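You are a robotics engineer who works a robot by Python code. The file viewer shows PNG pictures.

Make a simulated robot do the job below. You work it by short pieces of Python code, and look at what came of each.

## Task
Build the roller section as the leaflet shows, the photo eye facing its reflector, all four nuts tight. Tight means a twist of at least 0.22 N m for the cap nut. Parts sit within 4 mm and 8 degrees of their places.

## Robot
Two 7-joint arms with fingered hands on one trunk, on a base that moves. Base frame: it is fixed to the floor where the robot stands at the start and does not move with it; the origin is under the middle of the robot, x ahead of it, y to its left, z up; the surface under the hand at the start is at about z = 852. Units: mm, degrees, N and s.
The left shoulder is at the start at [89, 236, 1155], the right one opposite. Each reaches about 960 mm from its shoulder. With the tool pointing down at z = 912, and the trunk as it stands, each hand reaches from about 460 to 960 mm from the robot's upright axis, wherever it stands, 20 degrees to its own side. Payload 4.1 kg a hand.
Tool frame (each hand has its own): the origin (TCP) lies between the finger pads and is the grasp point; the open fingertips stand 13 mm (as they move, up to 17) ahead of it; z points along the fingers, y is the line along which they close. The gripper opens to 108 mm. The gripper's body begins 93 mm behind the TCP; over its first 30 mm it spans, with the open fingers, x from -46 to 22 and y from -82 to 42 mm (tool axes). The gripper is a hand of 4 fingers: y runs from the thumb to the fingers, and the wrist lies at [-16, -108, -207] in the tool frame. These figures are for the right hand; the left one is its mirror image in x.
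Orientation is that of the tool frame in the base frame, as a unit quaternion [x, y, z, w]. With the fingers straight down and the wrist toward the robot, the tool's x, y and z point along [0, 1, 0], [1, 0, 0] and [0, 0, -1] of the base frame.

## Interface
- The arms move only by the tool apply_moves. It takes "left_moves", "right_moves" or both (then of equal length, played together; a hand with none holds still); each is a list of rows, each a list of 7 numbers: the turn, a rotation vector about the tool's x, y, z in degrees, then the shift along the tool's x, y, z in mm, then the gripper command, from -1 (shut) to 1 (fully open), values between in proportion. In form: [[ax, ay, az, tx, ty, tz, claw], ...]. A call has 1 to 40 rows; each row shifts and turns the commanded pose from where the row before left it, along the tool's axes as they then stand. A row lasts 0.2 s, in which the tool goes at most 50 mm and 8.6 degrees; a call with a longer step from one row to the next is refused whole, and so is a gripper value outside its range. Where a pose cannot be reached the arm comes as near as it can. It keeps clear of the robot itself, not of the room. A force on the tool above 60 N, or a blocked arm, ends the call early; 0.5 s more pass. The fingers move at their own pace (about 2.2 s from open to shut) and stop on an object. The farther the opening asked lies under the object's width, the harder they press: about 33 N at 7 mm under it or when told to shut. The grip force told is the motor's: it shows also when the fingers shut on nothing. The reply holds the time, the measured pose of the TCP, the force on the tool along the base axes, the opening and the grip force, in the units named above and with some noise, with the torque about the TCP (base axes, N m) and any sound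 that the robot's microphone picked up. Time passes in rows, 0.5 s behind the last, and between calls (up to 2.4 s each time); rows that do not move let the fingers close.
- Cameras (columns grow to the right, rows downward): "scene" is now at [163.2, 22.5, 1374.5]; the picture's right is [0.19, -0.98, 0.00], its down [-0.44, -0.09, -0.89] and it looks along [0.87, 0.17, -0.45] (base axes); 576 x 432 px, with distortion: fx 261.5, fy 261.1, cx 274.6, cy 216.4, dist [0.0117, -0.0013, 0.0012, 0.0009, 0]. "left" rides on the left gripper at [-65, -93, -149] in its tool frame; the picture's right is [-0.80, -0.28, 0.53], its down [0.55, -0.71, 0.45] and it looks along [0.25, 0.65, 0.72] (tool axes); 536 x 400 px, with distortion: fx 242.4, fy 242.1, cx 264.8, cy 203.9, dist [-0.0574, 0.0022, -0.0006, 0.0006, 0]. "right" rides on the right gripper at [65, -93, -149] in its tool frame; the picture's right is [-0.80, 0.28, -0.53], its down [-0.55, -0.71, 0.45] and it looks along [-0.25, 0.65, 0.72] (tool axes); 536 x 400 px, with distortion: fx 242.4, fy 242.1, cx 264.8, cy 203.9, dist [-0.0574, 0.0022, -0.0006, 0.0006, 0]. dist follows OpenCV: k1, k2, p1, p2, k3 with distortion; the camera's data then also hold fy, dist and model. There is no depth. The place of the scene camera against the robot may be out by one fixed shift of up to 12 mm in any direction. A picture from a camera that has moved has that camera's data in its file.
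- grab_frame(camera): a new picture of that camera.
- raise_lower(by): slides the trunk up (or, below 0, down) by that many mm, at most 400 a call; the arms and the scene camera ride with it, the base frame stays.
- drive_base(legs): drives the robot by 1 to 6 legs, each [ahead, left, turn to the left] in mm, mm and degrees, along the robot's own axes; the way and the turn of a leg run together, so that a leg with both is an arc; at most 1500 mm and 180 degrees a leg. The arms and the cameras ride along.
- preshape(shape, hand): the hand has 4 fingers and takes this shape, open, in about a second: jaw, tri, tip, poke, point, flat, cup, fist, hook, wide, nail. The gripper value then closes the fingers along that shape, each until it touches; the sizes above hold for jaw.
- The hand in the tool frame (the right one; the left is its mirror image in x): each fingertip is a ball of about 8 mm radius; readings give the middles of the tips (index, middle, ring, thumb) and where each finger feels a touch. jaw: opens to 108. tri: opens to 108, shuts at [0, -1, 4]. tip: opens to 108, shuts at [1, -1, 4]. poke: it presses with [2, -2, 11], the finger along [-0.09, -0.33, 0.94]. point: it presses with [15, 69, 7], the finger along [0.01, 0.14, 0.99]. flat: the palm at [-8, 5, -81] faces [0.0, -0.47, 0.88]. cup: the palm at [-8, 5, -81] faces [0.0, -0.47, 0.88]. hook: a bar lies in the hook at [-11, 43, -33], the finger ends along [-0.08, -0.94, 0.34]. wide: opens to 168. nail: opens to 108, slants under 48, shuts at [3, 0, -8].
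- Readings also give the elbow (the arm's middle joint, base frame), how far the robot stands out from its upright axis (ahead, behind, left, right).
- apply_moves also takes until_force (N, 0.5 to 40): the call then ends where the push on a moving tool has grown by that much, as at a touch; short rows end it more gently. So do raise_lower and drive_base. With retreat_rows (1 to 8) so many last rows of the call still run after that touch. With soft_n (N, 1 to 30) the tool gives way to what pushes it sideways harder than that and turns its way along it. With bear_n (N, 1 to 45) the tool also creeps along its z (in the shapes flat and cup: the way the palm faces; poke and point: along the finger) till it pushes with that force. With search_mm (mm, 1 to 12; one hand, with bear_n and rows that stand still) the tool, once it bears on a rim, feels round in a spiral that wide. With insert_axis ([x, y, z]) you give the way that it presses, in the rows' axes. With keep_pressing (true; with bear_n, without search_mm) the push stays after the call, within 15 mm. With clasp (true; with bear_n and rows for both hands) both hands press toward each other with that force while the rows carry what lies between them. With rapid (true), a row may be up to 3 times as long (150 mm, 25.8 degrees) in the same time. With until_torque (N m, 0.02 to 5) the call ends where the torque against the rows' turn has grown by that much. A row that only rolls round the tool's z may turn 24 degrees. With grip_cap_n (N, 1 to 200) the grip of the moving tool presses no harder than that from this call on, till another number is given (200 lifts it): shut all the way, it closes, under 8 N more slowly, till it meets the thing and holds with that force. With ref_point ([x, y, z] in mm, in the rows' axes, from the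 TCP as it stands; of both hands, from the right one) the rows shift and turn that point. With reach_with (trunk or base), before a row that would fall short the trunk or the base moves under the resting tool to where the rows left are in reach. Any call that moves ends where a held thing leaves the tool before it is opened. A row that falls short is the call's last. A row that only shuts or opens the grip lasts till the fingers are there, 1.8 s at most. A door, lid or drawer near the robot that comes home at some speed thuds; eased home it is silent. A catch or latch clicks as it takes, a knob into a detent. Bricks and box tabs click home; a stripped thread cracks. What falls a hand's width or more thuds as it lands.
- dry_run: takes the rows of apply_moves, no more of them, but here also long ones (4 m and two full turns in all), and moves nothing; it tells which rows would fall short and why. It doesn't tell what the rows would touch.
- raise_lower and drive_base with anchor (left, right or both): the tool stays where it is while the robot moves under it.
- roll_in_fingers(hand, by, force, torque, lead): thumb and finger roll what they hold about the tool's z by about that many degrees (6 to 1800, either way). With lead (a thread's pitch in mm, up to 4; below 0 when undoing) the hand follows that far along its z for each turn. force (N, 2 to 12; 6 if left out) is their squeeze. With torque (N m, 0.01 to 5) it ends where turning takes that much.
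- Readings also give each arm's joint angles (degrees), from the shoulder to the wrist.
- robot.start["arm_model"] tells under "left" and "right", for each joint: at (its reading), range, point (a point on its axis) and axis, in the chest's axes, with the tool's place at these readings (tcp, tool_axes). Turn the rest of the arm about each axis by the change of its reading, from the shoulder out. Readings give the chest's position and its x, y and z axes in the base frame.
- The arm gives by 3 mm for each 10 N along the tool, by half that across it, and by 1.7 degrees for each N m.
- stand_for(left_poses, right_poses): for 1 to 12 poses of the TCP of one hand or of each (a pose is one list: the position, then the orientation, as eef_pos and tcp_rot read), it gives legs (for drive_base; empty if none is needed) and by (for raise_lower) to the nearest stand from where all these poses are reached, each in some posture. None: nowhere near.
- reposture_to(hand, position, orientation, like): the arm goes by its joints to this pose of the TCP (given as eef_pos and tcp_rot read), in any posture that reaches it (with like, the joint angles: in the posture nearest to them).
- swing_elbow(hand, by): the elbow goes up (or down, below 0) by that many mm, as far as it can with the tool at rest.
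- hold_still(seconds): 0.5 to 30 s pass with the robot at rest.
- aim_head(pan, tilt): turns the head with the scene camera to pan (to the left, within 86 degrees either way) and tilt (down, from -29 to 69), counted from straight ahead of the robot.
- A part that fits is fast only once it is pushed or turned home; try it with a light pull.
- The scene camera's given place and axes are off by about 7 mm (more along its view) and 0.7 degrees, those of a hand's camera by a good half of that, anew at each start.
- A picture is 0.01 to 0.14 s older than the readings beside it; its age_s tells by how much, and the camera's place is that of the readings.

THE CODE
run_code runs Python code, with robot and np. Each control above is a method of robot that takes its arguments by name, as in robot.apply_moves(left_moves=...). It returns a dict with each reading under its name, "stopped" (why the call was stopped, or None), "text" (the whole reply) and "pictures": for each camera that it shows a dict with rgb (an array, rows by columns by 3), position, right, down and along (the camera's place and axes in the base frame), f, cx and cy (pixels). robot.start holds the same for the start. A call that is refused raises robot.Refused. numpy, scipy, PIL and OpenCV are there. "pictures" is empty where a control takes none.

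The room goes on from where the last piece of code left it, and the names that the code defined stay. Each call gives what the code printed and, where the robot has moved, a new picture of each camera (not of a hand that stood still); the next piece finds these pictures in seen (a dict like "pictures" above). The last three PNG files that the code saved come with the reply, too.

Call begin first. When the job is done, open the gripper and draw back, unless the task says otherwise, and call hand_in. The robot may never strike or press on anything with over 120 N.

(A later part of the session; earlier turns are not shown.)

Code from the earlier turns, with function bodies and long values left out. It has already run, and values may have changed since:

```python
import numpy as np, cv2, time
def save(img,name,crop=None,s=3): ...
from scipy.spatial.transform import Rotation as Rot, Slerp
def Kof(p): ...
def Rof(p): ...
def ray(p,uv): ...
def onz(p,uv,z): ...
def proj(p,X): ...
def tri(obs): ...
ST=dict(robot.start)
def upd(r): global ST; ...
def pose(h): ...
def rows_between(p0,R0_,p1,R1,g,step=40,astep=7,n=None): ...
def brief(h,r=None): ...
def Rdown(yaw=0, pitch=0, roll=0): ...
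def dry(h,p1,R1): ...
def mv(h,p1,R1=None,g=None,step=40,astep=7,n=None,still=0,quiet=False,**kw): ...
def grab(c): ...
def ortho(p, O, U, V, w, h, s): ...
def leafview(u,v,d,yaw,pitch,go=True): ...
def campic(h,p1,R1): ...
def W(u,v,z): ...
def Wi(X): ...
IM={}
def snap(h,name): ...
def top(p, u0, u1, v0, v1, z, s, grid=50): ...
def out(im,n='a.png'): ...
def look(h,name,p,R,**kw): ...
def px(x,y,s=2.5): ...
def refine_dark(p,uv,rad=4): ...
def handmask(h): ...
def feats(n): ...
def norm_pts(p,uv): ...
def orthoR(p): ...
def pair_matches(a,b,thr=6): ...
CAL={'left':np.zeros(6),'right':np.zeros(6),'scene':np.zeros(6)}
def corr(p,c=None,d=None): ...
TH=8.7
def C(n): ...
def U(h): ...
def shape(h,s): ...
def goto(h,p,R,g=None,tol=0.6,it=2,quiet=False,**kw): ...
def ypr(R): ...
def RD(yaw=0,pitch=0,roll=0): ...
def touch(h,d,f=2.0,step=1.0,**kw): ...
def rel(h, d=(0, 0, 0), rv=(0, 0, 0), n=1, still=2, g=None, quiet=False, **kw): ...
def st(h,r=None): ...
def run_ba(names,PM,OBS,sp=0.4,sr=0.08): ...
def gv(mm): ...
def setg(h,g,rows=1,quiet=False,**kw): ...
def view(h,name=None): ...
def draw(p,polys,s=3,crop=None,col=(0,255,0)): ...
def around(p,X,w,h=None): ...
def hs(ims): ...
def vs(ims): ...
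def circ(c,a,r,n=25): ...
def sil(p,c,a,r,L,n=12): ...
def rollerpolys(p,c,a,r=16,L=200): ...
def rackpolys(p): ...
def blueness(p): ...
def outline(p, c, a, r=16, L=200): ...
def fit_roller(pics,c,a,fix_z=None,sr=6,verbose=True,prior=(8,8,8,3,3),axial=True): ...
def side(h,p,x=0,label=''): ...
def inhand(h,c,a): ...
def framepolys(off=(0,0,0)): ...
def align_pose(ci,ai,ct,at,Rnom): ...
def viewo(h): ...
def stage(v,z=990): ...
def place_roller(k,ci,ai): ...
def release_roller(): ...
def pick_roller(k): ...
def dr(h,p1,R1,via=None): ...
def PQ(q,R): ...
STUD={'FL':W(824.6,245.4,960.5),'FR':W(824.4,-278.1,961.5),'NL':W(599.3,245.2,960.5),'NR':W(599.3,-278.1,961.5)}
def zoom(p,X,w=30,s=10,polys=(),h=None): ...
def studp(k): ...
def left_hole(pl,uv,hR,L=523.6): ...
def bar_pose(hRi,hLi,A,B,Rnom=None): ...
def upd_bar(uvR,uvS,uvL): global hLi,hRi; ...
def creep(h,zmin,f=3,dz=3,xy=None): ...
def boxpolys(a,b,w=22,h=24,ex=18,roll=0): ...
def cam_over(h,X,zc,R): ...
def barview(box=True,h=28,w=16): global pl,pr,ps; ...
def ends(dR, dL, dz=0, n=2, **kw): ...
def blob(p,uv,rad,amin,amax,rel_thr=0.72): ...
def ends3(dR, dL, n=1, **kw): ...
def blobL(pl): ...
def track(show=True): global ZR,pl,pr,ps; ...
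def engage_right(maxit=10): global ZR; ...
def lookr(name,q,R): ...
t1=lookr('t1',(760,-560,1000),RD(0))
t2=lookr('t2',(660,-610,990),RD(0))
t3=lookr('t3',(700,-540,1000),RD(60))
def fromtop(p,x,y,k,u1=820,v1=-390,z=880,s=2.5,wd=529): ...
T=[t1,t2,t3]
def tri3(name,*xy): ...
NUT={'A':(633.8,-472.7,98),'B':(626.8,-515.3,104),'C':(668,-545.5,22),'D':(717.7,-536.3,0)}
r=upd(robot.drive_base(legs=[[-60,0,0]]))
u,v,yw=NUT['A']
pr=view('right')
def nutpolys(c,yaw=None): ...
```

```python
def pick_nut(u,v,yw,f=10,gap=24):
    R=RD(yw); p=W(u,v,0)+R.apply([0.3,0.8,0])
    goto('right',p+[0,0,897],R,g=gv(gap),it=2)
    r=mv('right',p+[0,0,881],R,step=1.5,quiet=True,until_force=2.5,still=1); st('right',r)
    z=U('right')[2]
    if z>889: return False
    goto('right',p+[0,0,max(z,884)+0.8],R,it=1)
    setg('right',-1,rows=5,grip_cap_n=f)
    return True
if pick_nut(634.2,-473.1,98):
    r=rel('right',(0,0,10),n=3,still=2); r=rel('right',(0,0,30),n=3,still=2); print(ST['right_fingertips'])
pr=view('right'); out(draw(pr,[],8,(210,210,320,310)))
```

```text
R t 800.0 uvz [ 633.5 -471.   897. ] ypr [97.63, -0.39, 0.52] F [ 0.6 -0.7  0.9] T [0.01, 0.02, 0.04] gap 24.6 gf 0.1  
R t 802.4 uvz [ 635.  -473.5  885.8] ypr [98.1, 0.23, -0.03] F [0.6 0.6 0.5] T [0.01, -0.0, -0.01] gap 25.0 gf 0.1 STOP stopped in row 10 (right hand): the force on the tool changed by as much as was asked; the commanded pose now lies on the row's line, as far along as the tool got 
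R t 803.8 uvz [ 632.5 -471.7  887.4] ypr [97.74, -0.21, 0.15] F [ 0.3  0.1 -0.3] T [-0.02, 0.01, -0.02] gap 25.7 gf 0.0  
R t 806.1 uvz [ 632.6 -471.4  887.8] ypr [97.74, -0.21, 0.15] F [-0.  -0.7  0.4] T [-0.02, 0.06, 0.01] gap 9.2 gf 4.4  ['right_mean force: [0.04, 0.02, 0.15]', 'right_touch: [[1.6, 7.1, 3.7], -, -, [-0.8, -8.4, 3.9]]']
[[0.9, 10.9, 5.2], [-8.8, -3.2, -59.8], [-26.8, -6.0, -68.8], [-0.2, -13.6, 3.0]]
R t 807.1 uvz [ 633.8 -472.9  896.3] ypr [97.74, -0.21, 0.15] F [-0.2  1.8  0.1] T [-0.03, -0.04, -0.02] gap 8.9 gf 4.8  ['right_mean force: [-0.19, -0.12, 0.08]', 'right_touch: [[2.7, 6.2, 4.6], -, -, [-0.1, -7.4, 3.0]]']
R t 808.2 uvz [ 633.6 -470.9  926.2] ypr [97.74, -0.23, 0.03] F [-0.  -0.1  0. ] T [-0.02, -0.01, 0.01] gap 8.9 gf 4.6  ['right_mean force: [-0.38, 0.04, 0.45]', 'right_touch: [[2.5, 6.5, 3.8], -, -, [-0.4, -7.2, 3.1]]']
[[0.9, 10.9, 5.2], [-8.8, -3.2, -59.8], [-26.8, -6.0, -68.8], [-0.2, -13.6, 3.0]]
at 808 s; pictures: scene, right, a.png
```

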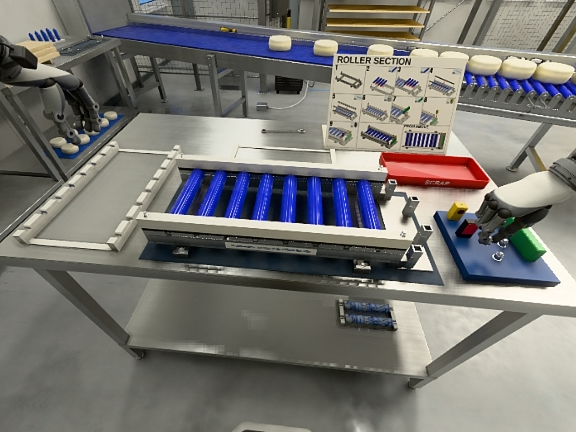

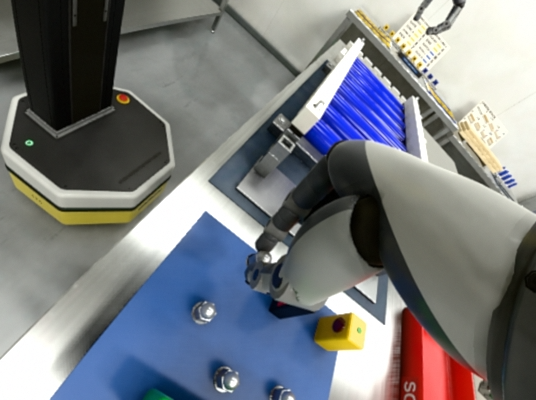

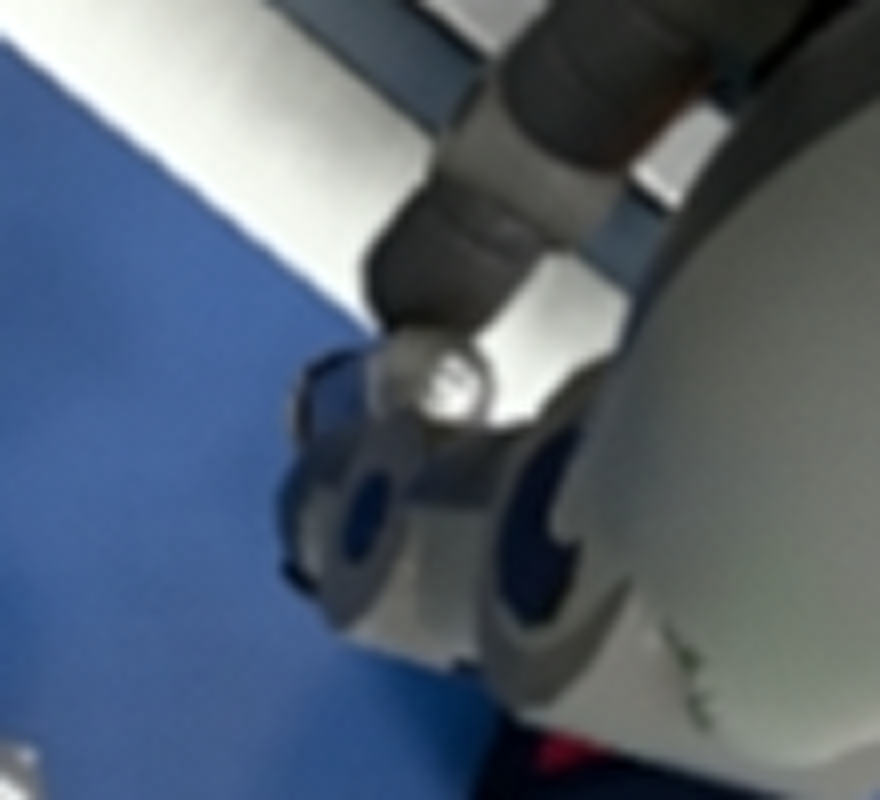

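```python
import inspect
print(U('right'),U('left'))
print(NUT,STUD)
```

```text
[ 633.6 -470.9  926.2] [ 700.4  380.7 1078.5]
{'A': (633.8, -472.7, 98), 'B': (626.8, -515.3, 104), 'C': (668, -545.5, 22), 'D': (717.7, -536.3, 0)} {'FL': array([778. , 367.3, 960.5]), 'FR': array([ 857. , -150.2,  961.5]), 'NL': array([555.3, 333. , 960.5]), 'NR': array([ 634.5, -184.2,  961.5])}
at 808 s; pictures: none, as the robot has not moved
```

```python
p=view('right','n0'); s=view('scene','s0')
tp,tR=pose('right')
c=tp+tR.apply([1,-0.5,15.7])
out(hs([zoom(p,tp+tR.apply([0,0,8]),40,8,nutpolys(c))]),'a.png')
out(s['rgb'],'b.png')
print(ST.keys())
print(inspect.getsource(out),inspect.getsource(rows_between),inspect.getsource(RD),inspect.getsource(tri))
```

```text
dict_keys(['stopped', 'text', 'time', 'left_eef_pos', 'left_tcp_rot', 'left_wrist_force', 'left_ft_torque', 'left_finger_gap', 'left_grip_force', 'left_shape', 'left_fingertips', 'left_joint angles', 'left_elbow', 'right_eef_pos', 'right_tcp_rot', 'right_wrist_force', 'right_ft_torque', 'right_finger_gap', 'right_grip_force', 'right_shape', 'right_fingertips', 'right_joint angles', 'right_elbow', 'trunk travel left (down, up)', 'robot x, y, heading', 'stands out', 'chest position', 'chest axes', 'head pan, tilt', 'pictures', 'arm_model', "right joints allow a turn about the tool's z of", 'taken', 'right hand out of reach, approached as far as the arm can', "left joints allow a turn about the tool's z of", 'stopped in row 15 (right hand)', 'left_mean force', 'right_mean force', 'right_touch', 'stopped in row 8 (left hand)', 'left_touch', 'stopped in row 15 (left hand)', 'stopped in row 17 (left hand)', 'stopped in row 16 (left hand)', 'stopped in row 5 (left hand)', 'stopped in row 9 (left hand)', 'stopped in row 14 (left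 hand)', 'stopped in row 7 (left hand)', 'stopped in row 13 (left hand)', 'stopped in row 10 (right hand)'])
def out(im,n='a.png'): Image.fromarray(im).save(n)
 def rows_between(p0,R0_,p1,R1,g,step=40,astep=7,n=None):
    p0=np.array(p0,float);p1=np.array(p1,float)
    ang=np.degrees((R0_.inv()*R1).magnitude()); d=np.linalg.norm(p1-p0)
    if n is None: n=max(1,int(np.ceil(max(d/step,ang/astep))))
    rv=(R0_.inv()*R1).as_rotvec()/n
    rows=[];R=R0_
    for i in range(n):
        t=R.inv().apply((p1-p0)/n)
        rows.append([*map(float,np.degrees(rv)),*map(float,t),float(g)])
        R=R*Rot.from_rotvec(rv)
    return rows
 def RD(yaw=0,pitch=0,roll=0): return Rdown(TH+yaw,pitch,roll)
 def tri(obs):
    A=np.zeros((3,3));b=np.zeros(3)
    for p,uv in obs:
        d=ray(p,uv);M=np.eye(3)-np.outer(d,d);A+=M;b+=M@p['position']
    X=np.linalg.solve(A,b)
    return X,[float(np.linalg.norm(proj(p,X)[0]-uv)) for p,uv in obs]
at 808 s; pictures: a.png, b.png
```

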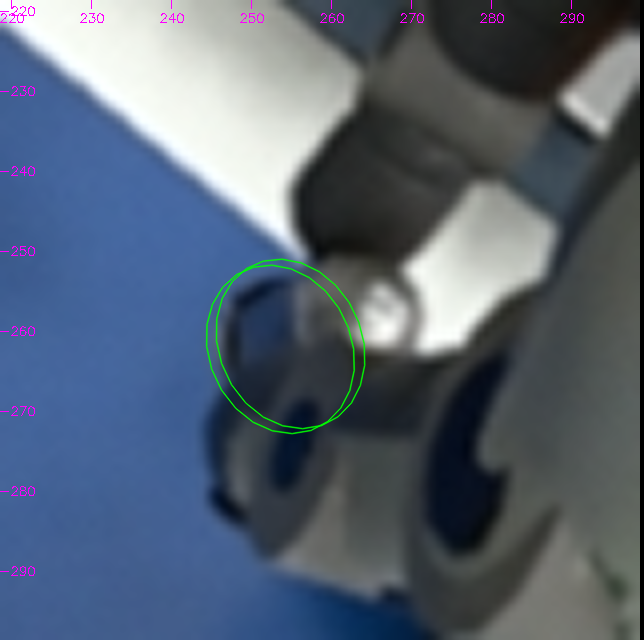

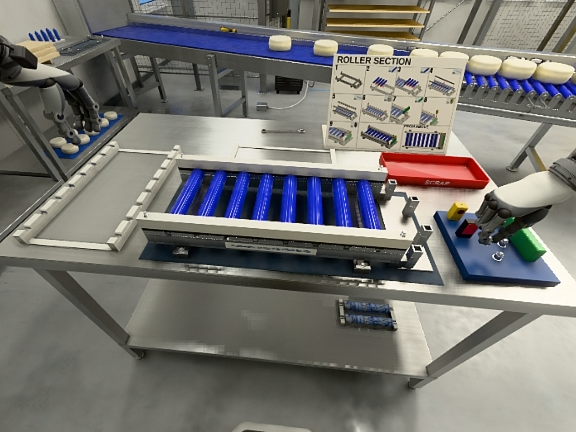

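```python
r=mv('right',W(633.6,-470.9,1010),RD(98),step=20,still=1)
for yw in (0,20,45,70):
    dr('right',W(600,-278.4,968),RD(yw),via=W(600,-278.4,1010))
print(ST['right_joint angles'],ST["right joints allow a turn about the tool's z of"])
print(robot.start['arm_model']['right'])
```

```text
right t 809.6 p [ 697.1 -369.8 1011.1] x [-0.959, -0.283, 0.003] z [-0.001, -0.004, -1.0] F [-0.4, 0.3, 0.0] T [0.01, -0.01, 0.01] gap 8.9 gf 4.3 stop None
right [ 600.  -278.4  968. ] right hand would fall short: row 11, 12, 13 (row 11: joint 4 at its end (1 is at the shoulder); short by 13.0 mm and 6.0 degrees; another posture of the arm reaches the last pose; with reach_with the robot looks for a place from which the rows are in reach)
right [ 600.  -278.4  968. ] right hand would fall short: row 10 (row 10: joint 4 at its end (1 is at the shoulder); short by 19.0 mm and 7.0 degrees; another posture of the arm reaches the last pose; with reach_with the robot looks for a place from which the rows are in reach)
right [ 600.  -278.4  968. ] every row is in reach
right [ 600.  -278.4  968. ] every row is in reach
[44.6, 80.3, -22.9, 99.3, 125.0, -94.1, -62.8] [210.0, -120.0]
{'at': [96.43, 55.79, -50.97, 106.07, -102.42, 101.09, -112.28], 'range': [[-66.0, 170.0], [-23.0, 147.0], [-147.0, 147.0], [2.0, 144.0], [-164.0, 164.0], [-115.0, 115.0], [-172.0, 172.0]], 'point': [[65.3, -166.7, 0.4], [86.8, -233.1, 23.6], [175.9, -298.6, 54.7], [396.7, -426.9, 142.1], [442.6, -341.4, 194.5], [434.7, -112.9, 243.0], [468.2, -112.9, 199.3]], 'axis': [[-0.0012, -0.9556, 0.2947], [0.1159, -0.2928, -0.9491], [0.7755, -0.5703, 0.2707], [-0.4808, -0.2558, 0.8387], [0.1784, 0.9079, 0.3793], [-0.735, 0.3793, -0.5621], [0.6076, 0.0005, -0.7942]], 'slides': [False, False, False, False, False, False, False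], 'tcp': [544.5, -96.6, 36.9], 'tool_axes': [[-0.0001, 1.0, 0.0005], [1.0, 0.0001, 0.0073], [0.0073, 0.0005, -1.0]]}
at 810 s; pictures: scene, right
```

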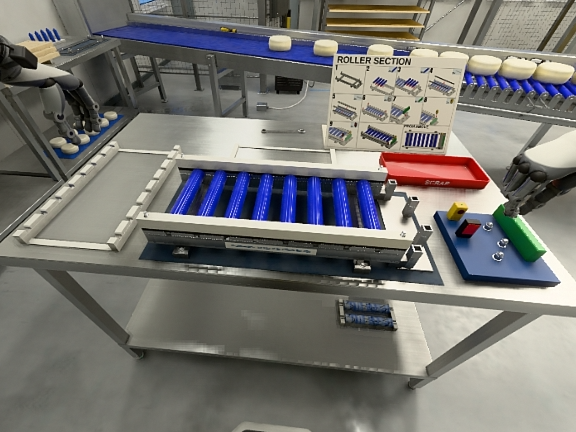

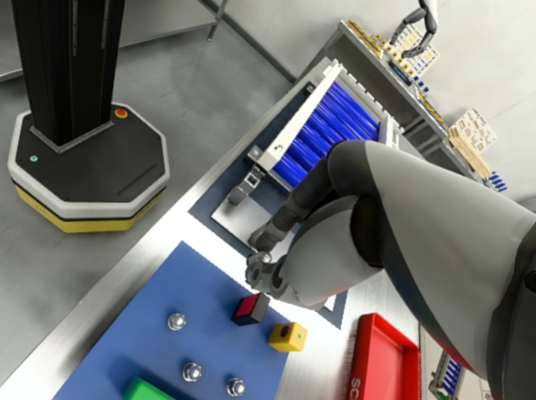

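```python
R=RD(70)
mv('right',W(600,-278.4,1012),R,step=25,quiet=True)
goto('right',W(600,-278.4,1000),R)
p=view('right','n1'); tp,tR=pose('right')
S=STUD['NR']
c=tp+tR.apply([1,-0.5,15.7])
sp=[circ(S,[0,0,1],4),circ(S-[0,0,10],[0,0,1],4)]
out(hs([zoom(p,tp+tR.apply([0,0,22]),40,10),zoom(p,tp+tR.apply([0,0,22]),40,10,nutpolys(c)+sp)]),'a.png')
print(ST['right_joint angles'],ST["right joints allow a turn about the tool's z of"],ST['right_touch'])
```

```text
R t 815.1 uvz [ 599.2 -277.6 1001. ] ypr [70.16, -0.34, -0.03] F [ 0.4 -1.2 -0.1] T [0.03, -0.01, -0.01] gap 10.4 gf 4.3  ['right_touch: [[2.2, 5.8, 5.1], -, -, [-0.5, -7.4, 3.2]]']
[48.1, 77.4, -31.6, 133.7, 99.6, -65.6, -4.6] [30.0, -190.0] [[2.2, 5.8, 5.1], None, None, [-0.5, -7.4, 3.2]]
at 815 s; pictures: scene, right, a.png
```

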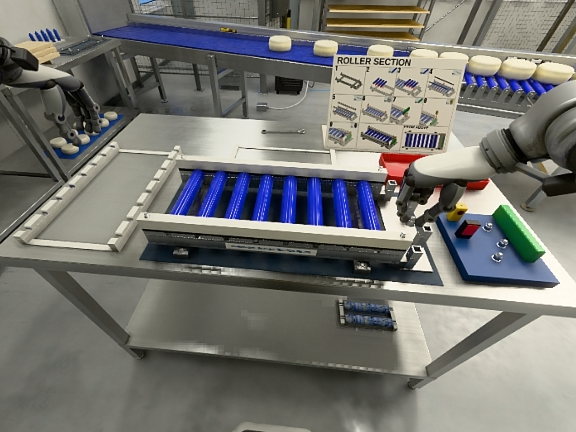

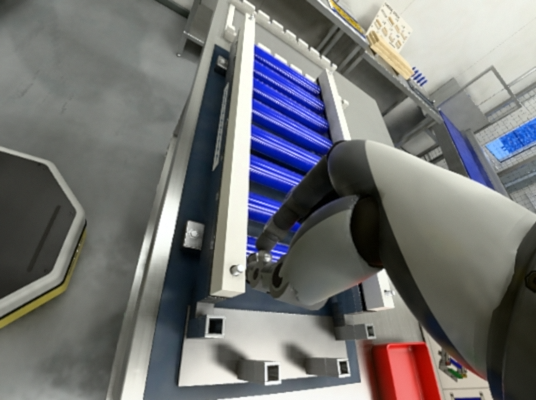

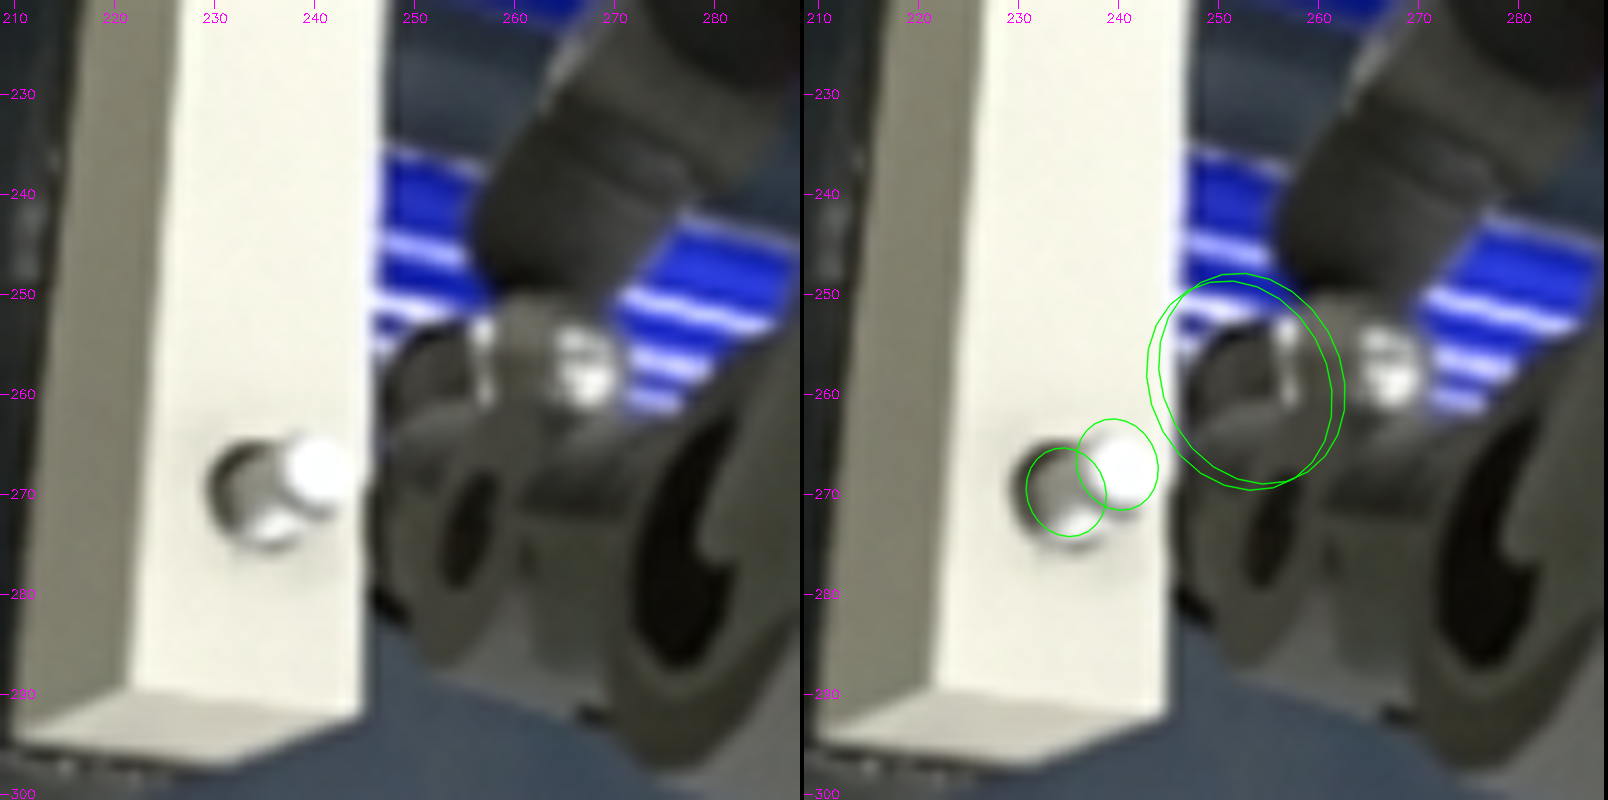

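```python
print(CAL)
for n in ('n0','n1'):
    q=IM[n]; print(q['tR'].inv().apply(q['position']-q['tp']), q['tR'].inv().apply(q['along']), q['tR'].inv().apply(q['right']))
print(list(IM.keys())[-20:])
```

```text
{'left': array([ 1.6, -2.2, -2.1,  0.1,  0.3,  0.9]), 'right': array([-1.3, -2.2,  2.8, -0.2,  0.3,  0.1]), 'scene': array([ 0.2,  8.3, -4.7, -0. ,  0.6, -0.6])}
[  66.5  -93.5 -148.5] [-0.2  0.7  0.7] [-0.8  0.3 -0.5]
[  64.1  -94.7 -148.5] [-0.2  0.7  0.7] [-0.8  0.3 -0.5]
['l5', 'l6', 'r6', 'l7', 'r7', 'r8', 'r9', 's1', '_left', '_scene', 'l8', 'l9', 'l10', '_right', 't1', 't2', 't3', 'n0', 's0', 'n1']
at 815 s; pictures: none, as the robot has not moved
```

```python
MOUNT={'right':(np.array([65,-93,-149.]),np.array([[-0.80,0.28,-0.53],[-0.55,-0.71,0.45],[-0.25,0.65,0.72]]).T),
       'left':(np.array([-65,-93,-149.]),np.array([[-0.80,-0.28,0.53],[0.55,-0.71,0.45],[0.25,0.65,0.72]]).T)}
np.set_printoptions(precision=3,suppress=True)
for h in('left','right'):
    Ms=[];Os=[]
    for n,q in IM.items():
        if q.get('cam')==h and 'tR' in q:
            Ms.append(q['tR'].inv().as_matrix()@orthoR(q)); Os.append(q['tR'].inv().apply(q['position']-q['tp']))
    M=Rot.from_matrix(np.array(Ms)).mean().as_matrix(); O=np.median(Os,0)
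    print(h,len(Ms),O,np.std(Os,0),M.T, np.degrees((Rot.from_matrix(np.array(Ms))*Rot.from_matrix(M).inv()).magnitude()).round(2))
    MOUNT[h]=(O,M)
np.set_printoptions(precision=1,suppress=True)
```

```text
left 11 [ -64.784  -92.761 -148.737] [0.851 1.012 0.622] [[-0.798 -0.283  0.532]
 [ 0.549 -0.706  0.447]
 [ 0.25   0.649  0.719]] [0.11 0.07 0.17 0.14 0.1  0.06 0.15 0.17 0.21 0.14 0.11]
right 15 [  64.88   -94.031 -148.475] [1.043 0.622 0.899] [[-0.798  0.283 -0.532]
 [-0.549 -0.705  0.448]
 [-0.249  0.65   0.718]] [0.04 0.26 0.1  0.26 0.14 0.09 0.14 0.06 0.18 0.2  0.16 0.16 0.09 0.2  0.13]
at 815 s; pictures: none, as the robot has not moved
```

```python
A=[];B=[]
for i in range(6):
    r=robot.grab_frame(camera='right'); upd(r); q=r['pictures']['right']
    Rt=orthoR(q)@MOUNT['right'][1].T
    A.append(Wi(np.array(ST['right_eef_pos']))); B.append(Wi(q['position']-Rt@np.array([65,-93,-149.])))
    print(ST['time'],A[-1],B[-1],ST['robot x, y, heading'],q['position'])
print(r['text'])
```

```text
815.1 [ 599.2 -277.6 1001. ] [ 599.6 -279.3 1000.6] [105.3, -46.2, 8.9] [ 553.2 -263.4 1150. ]
815.1 [ 599.2 -277.6 1001. ] [ 599.6 -279.3 1000.6] [105.3, -46.2, 8.9] [ 553.2 -263.4 1150. ]
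815.1 [ 599.2 -277.6 1001. ] [ 599.6 -279.3 1000.6] [105.3, -46.2, 8.9] [ 553.2 -263.4 1150. ]
815.1 [ 599.2 -277.6 1001. ] [ 599.6 -279.3 1000.6] [105.3, -46.2, 8.9] [ 553.2 -263.4 1150. ]
815.1 [ 599.2 -277.6 1001. ] [ 599.6 -279.3 1000.6] [105.3, -46.2, 8.9] [ 553.2 -263.4 1150. ]
815.1 [ 599.2 -277.6 1001. ] [ 599.6 -279.3 1000.6] [105.3, -46.2, 8.9] [ 553.2 -263.4 1150. ]
taken
at 815 s; pictures: none, as the robot has not moved
```

```python
for i in range(6):
    r=upd(robot.hold_still(seconds=0.5)); e=np.array(ST['right_eef_pos'])
    r=robot.grab_frame(camera='right'); upd(r); q=r['pictures']['right']
    Rt=orthoR(q)@MOUNT['right'][1].T
    print(ST['time'],Wi(e),Wi(q['position']-Rt@np.array([65,-93,-149.])),ST['right_joint angles'],q['position'],ST['right_finger_gap'],ST['right_touch'])
```

```text
815.6 [ 599.2 -277.5 1001. ] [ 599.6 -279.2 1000.6] [48.1, 77.4, -31.6, 133.7, 99.6, -65.6, -4.6] [ 553.2 -263.3 1150. ] 11.9 [[1.5, 6.2, 3.7], None, None, [-0.2, -8.2, 3.5]]
816.1 [ 599.2 -277.5 1001. ] [ 599.6 -279.2 1000.6] [48.1, 77.4, -31.6, 133.7, 99.6, -65.6, -4.6] [ 553.2 -263.3 1150. ] 11.2 [[2.2, 6.5, 3.3], None, None, [-0.5, -7.9, 2.9]]
816.6 [ 599.2 -277.5 1001. ] [ 599.5 -279.3 1000.6] [48.1, 77.4, -31.6, 133.7, 99.6, -65.6, -4.6] [ 553.2 -263.4 1150. ] 12.5 [[2.0, 5.8, 3.5], None, None, [0.9, -6.7, 2.7]]
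817.1 [ 599.2 -277.5 1001. ] [ 599.6 -279.4 1000.6] [48.1, 77.4, -31.6, 133.7, 99.6, -65.6, -4.6] [ 553.2 -263.4 1150. ] 11.4 [[1.6, 6.2, 4.0], None, None, [0.2, -6.6, 2.9]]
817.6 [ 599.2 -277.5 1001. ] [ 599.6 -279.3 1000.6] [48.1, 77.4, -31.6, 133.7, 99.6, -65.6, -4.6] [ 553.2 -263.4 1150. ] 10.8 [[1.5, 7.0, 4.8], None, None, [-0.8, -7.1, 3.5]]
818.1 [ 599.2 -277.5 1001. ] [ 599.6 -279.3 1000.6] [48.1, 77.4, -31.6, 133.7, 99.6, -65.6, -4.6] [ 553.2 -263.4 1150. ] 11.7 [[2.2, 6.1, 3.1], None, None, [0.6, -7.4, 3.0]]
at 818 s; pictures: scene
```

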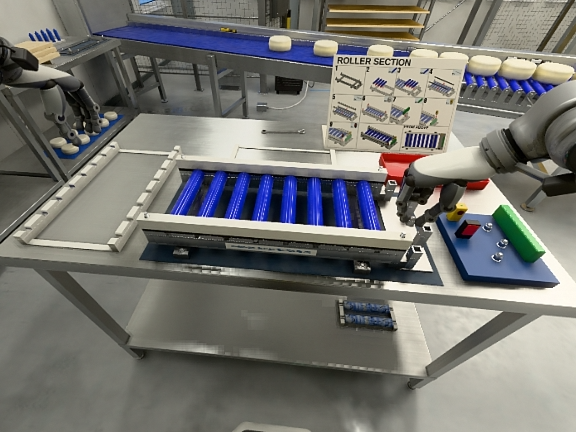

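```python
def toolof(q):
    h=q['cam']; Rt=Rot.from_matrix(orthoR(q)@MOUNT[h][1].T)
    return q['position']-Rt.apply([65 if h=='right' else -65,-93,-149.]),Rt
def look(h,name=None):
    q=snap(h,name or '_'+h); t,Rt=toolof(q); p=corr(q); p['t']=t;p['Rt']=Rt; return p
def nutmodel(p,x,y,zb,tilt=(0,0),yaw=0):
    t,Rt=p['t'],p['Rt']; Rn=Rot.from_rotvec(np.radians([tilt[0],tilt[1],0]))
    Ps=[]
    a=np.linspace(0,2*np.pi,41); a6=np.radians(yaw+60*np.arange(7))
    def T(P): return t+Rt.apply(Rn.apply(P+[0,0,zb-3.5])+[x,y,3.5])
    for r,z in((8.5,0),(8.5,2)): Ps.append(T(np.c_[r*np.cos(a),r*np.sin(a),np.full(41,-z)]))
    Ps.append(T(np.c_[7.5*np.cos(a6),7.5*np.sin(a6),np.full(7,-12)]))
    cdome=T(np.array([[0,0,-12.8]]))[0]; d=cdome-p['position']; Ps.append(circ(cdome,d/np.linalg.norm(d),6.2))
    return Ps
p=look('right','n1')
X=p['t']+p['Rt'].apply([0,0,8])
out(hs([zoom(p,X,24,12),zoom(p,X,24,12,nutmodel(p,1,-0.5,15.7)),zoom(p,X,24,12,nutmodel(p,1,-0.5,13.7))]),'a.png')
```

```text
at 818 s; pictures: a.png
```

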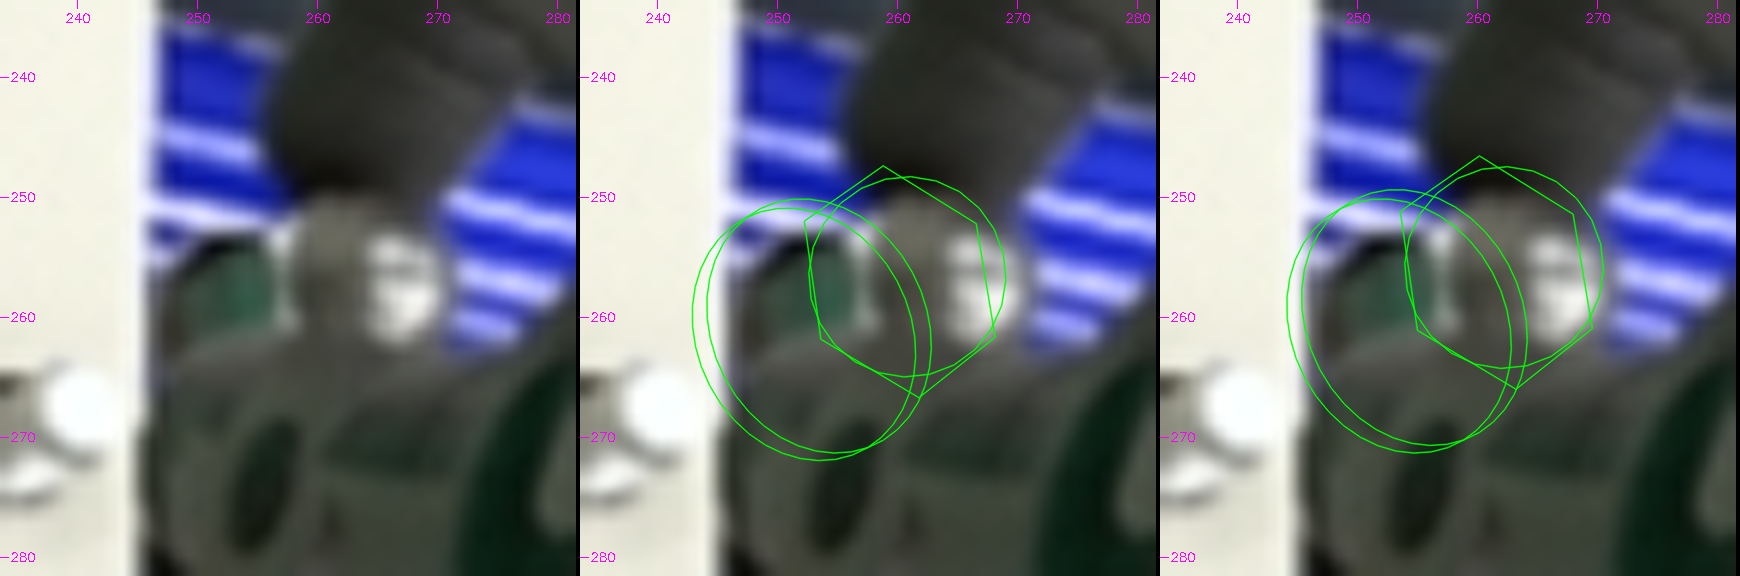

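```python
def RAE(az,el,roll=0):
    a,e=np.radians([az,el])
    z=W(np.cos(e)*np.cos(a),np.cos(e)*np.sin(a),-np.sin(e)); y=W(np.sin(e)*np.cos(a),np.sin(e)*np.sin(a),np.cos(e)); x=np.cross(y,z)
    return Rot.from_matrix(np.c_[x,y,z])*Rot.from_rotvec([0,0,np.radians(roll)])
def obs_pose(X,az,el,roll=0,off=(-140,-50,60)):
    R=RAE(az,el,roll); return X-R.apply(off),R
for az,el in((-30,30),(-30,45),(-45,40),(-60,40)):
    P,R=obs_pose(STUD['NR'],az,el)
    print(az,el,'cam',Wi(P+R.apply([-65,-93,-149])),'wrist',Wi(P+R.apply([16,-108,-207])))
    dr('left',P,R,via=W(700,100,1100))
print(ST['left_joint angles'],ST['left_elbow'],ST['chest position'])
```

```text
-30 30 cam [ 461.4 -111.9 1028.8] wrist [ 451.9  -12.9 1044.8]
left [ 646.  -143.4 1034.8] every row is in reach
-30 45 cam [ 482.5 -124.1 1078.9] wrist [ 478.3  -28.1 1109.3]
left [ 663.2 -153.3 1039.3] every row is in reach
-45 40 cam [ 519.6  -92.3 1062.9] wrist [ 538.6    3.2 1088.7]
left [ 688.5 -169.3 1038.4] every row is in reach
-60 40 cam [ 570.4  -78.  1062.9] wrist [ 613.5    9.3 1088.7]
left [ 713.6 -196.1 1038.4] every row is in reach
[50.1, 92.8, -35.6, 118.9, 77.3, -69.0, 44.7] [199.1, 579.8, 1214.9] [108.4, -44.4, 1146.9]
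at 818 s; pictures: scene
```

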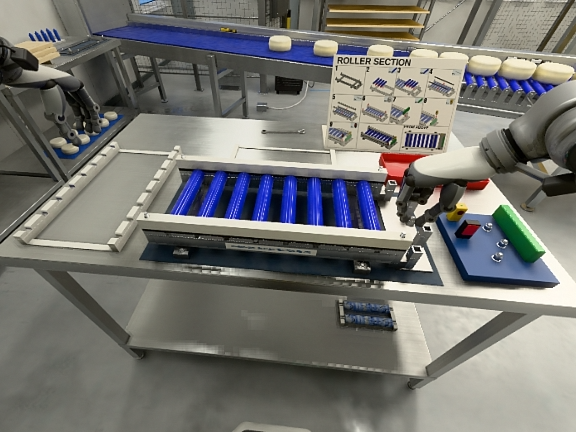

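```python
shape('left','fist')
P,R=obs_pose(STUD['NR'],-30,30)
r=mv('left',W(680,60,1100),R,step=35,astep=6,quiet=True); st('left',r); print(Wi(ST['left_elbow']))
r=mv('left',P,R,step=25,still=1,quiet=True); st('left',r); print(Wi(ST['left_elbow']),ST['left_joint angles'])
l=look('left','l11'); p=look('right','n2')
S=STUD['NR']; sp=[circ(S,[0,0,1],4),circ(S-[0,0,10],[0,0,1],4)]
pl=dict(l); pl['t']=p['t']; pl['Rt']=p['Rt']
out(hs([zoom(l,S+[0,0,20],45,8),zoom(l,S+[0,0,20],45,8,nutmodel(pl,1,-0.5,15.7)+sp)]),'a.png')
```

```text
[[-7.4, 17.9, -19.4], [10.1, -9.7, -55.8], [27.9, -10.2, -65.2], [-9.6, 24.6, -30.6]] 0.1
L t 822.6 uvz [ 680.    57.4 1101.1] ypr [-30.45, 60.07, 0.34] F [-0.4  0.6  0.2] T [0.04, -0.03, 0.0] gap 0.1 gf 0.0  
[351.1 452.2 944.9]
L t 825.1 uvz [ 644.8 -143.7 1034.2] ypr [-30.35, 59.96, 0.36] F [-0.5 -0.  -0.7] T [0.02, -0.02, -0.01] gap 0.1 gf 0.0  
[413.4 260.  852.3] [34.6, 19.8, -58.7, 127.4, -35.4, -59.2, 61.5]
at 825 s; pictures: scene, left, a.png
```

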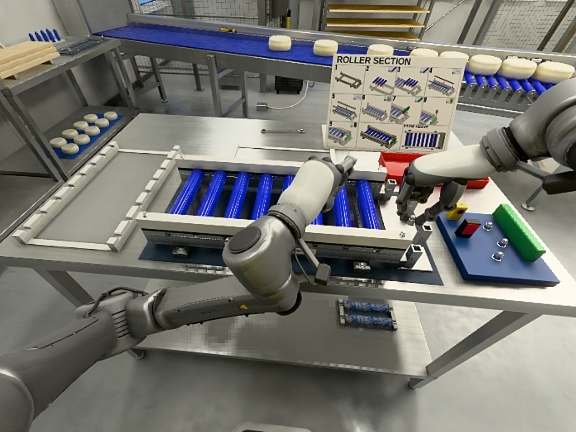

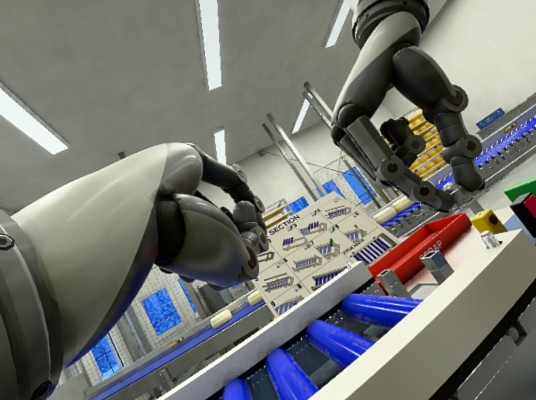

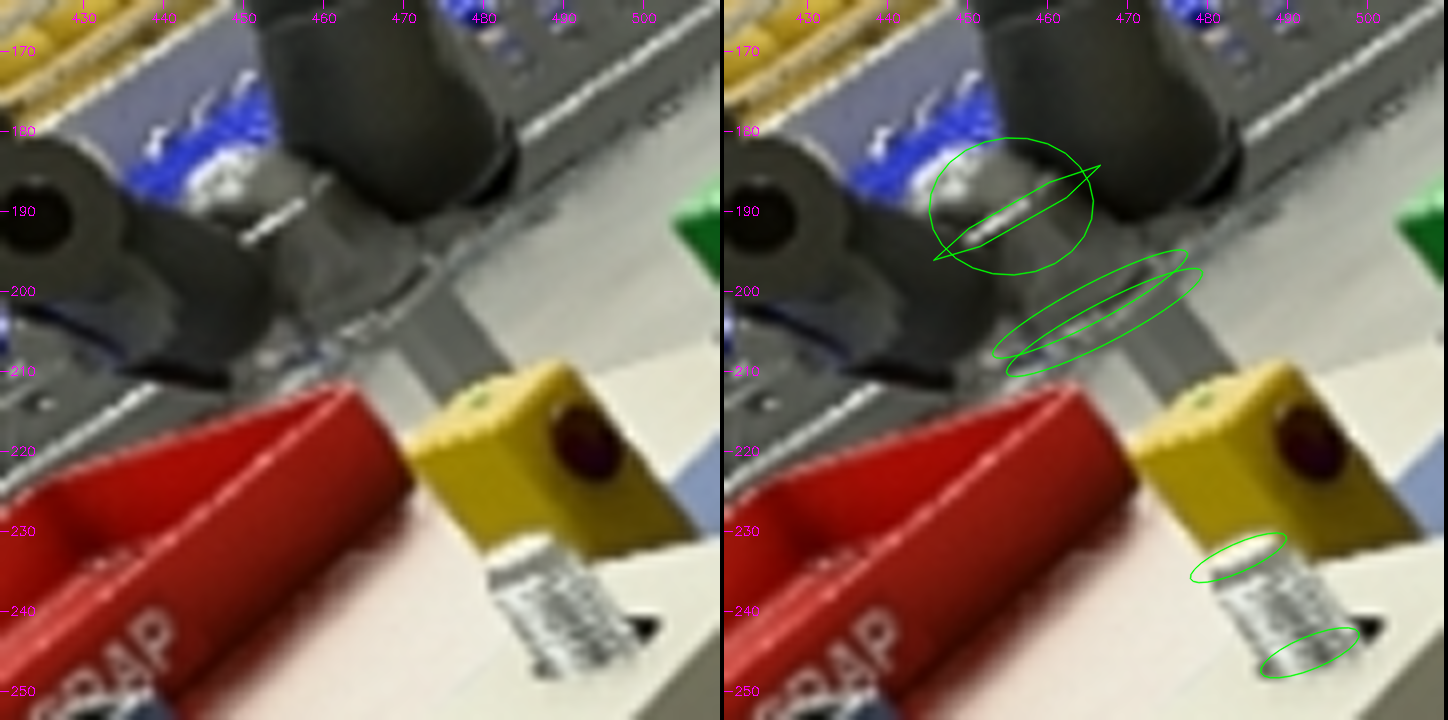

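```python
r=upd(robot.swing_elbow(hand='left',by=120)); st('left',r); print(Wi(ST['left_elbow']),ST['left_joint angles'])
def side(p,X,w=22,h0=-14,h1=40,s=14,polys=(),vert=True):
    # upright view on the vertical plane through X that faces the camera; ticks in mm
    d=X-p['position']; d[2]=0; d/=np.linalg.norm(d); ex=np.cross(d,[0,0,1.])
    o=X-ex*w+np.array([0,0,h1])
    im=ortho(p,o,ex,np.array([0,0,-1.]),2*w,h1-h0,s).copy()
    for P in polys:
        D=P-p['position']; t=((X-p['position'])@d)/(D@d); Q=p['position']+D*t[:,None]-o
        cv2.polylines(im,[np.round(np.c_[Q@ex,-Q[:,2]]*s*16).astype(np.int32)],False,(0,255,0),1,cv2.LINE_AA,4)
    for x in range(-(w//5)*5,w+1,5):
        xx=int((x+w)*s); cv2.line(im,(xx,0),(xx,10),(255,0,255),1); cv2.putText(im,str(x),(xx-8,24),0,0.42,(255,0,255),1)
    for z in range(int(np.ceil(h0/5))*5,h1,5):
        yy=int((h1-z)*s); cv2.line(im,(0,yy),(10,yy),(255,0,255),1); cv2.putText(im,str(z),(12,yy+4),0,0.42,(255,0,255),1)
    if vert:
        for yy in range(0,im.shape[0],12): cv2.line(im,(int(w*s),yy),(int(w*s),yy+3),(255,0,255),1)
    print('side right dir (u,v):',np.round(Wi(ex)[:2],2).tolist())
    return im
R=RD(70)
goto('right',W(600,-277,983),R,step=5)
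l=look('left','l12'); p=look('right','n3'); print('cam TCP',Wi(p['t']),ypr(p['Rt']))
out(hs([side(l,S),side(p,S)]),'a.png')
```

```text
L t 826.3 uvz [ 645.1 -143.8 1033.9] ypr [-29.66, 59.91, -0.33] F [-0.1 -1.1 -0.8] T [0.0, -0.04, 0.02] gap 0.1 gf 0.1  
[494.3 311.1 969.7] [54.1, 32.7, -77.0, 127.7, -37.1, -71.4, 87.3]
R t 830.4 uvz [ 598.5 -278.5  983. ] ypr [69.71, -0.23, -0.02] F [-0.1  0.6  0.1] T [0.01, 0.01, 0.01] gap 11.4 gf 4.9  ['right_touch: [[0.9, 5.4, 3.5], -, -, [0.3, -7.3, 3.5]]']
cam TCP [ 597.5 -280.6  981.5] [69.6 -0.2  0. ]
side right dir (u,v): [-0.76, -0.66]
side right dir (u,v): [0.55, -0.83]
at 830 s; pictures: scene, right, a.png
```

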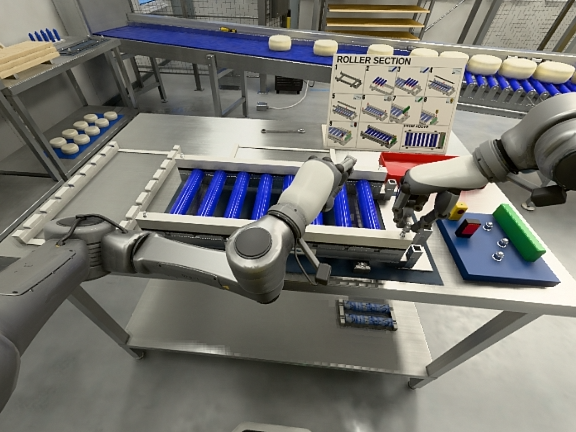

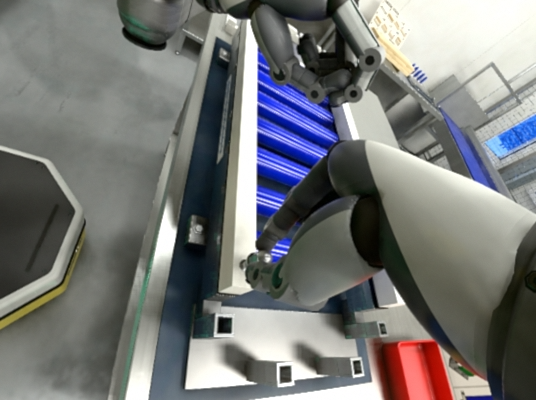

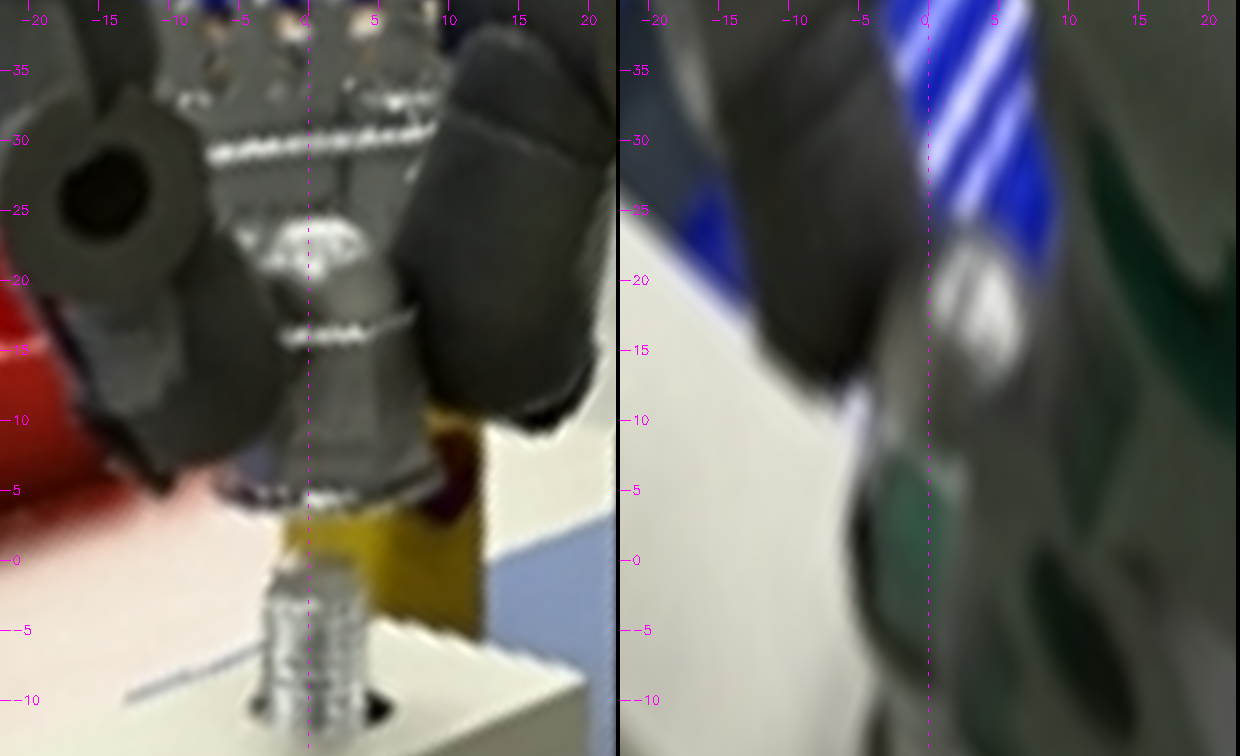

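```python
rel('right',(-0.7,2.3,-2.5),n=3,still=2)
def both(S,nm='x'):
    l=look('left','l'+nm); p=look('right','r'+nm); print('cam TCP',Wi(p['t']),np.round(ypr(p['Rt']),1))
    out(hs([side(l,S,h1=32),side(p,S,h0=-24,h1=22)]),'a.png'); return l,p
l,p=both(S)
```

```text
R t 831.9 uvz [ 599.2 -277.1  980.9] ypr [69.71, -0.11, -0.01] F [ 0.4 -0.4  0.4] T [-0.02, 0.01, 0.0] gap 10.5 gf 4.6  ['right_mean force: [-0.17, -0.04, -0.16]', 'right_touch: [[1.2, 6.0, 3.6], -, -, [0.1, -7.1, 3.3]]']
cam TCP [ 597.1 -276.9  978.5] [69.7 -0.2 -0. ]
side right dir (u,v): [-0.76, -0.66]
side right dir (u,v): [0.53, -0.85]
at 832 s; pictures: scene, a.png
```

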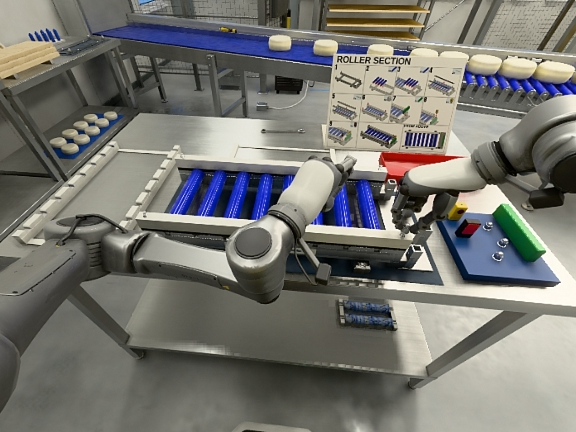

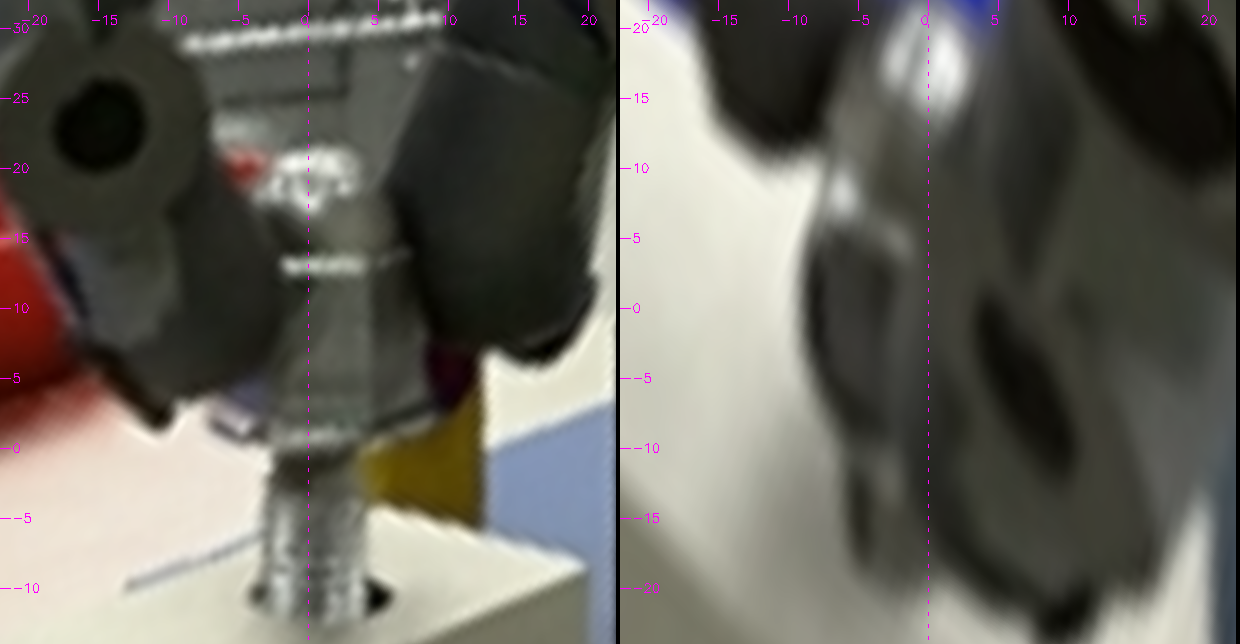

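```python
for i in range(4):
    r=rel('right',(0.15,0.1,-1.5),n=2,still=3)
    if ST['right_mean force'][2]>2: break
l,p=both(S)
```

```text
R t 833.4 uvz [ 599.1 -277.4  979.9] ypr [69.71, -0.11, -0.01] F [-0.  -0.2  0.6] T [-0.0, -0.02, -0.01] gap 12.2 gf 4.7  ['right_mean force: [0.01, -0.01, -0.28]', 'right_touch: [[1.1, 6.4, 4.1], -, -, [-0.3, -6.6, 2.9]]']
R t 834.9 uvz [ 598.6 -276.2  978.4] ypr [69.71, -0.11, -0.01] F [ 0.2 -0.2 -0.5] T [-0.03, 0.03, 0.01] gap 11.7 gf 4.3  ['right_mean force: [0.13, -0.29, 0.3]', 'right_touch: [[0.5, 6.5, 3.8], -, -, [0.3, -7.2, 2.7]]']
R t 836.4 uvz [ 599.1 -277.3  975.7] ypr [69.71, -0.11, -0.01] F [-0.  -0.2 -0.7] T [-0.01, -0.01, 0.01] gap 10.8 gf 4.4  ['right_mean force: [0.23, -0.14, -0.15]', 'right_touch: [[1.3, 6.3, 4.9], -, -, [-0.2, -6.8, 3.2]]']
R t 837.9 uvz [ 598.7 -276.1  974.5] ypr [69.71, -0.11, -0.01] F [-1.2 -0.7 -0.7] T [0.01, 0.01, -0.05] gap 11.4 gf 4.5  ['right_mean force: [-0.4, -0.97, -0.34]', 'right_touch: [[1.1, 6.1, 3.8], -, -, [-0.3, -7.2, 3.2]]']
cam TCP [ 597.8 -275.8  973.7] [69.7 -0.1  0. ]
side right dir (u,v): [-0.76, -0.66]
side right dir (u,v): [0.53, -0.85]
at 838 s; pictures: scene, right, a.png
```

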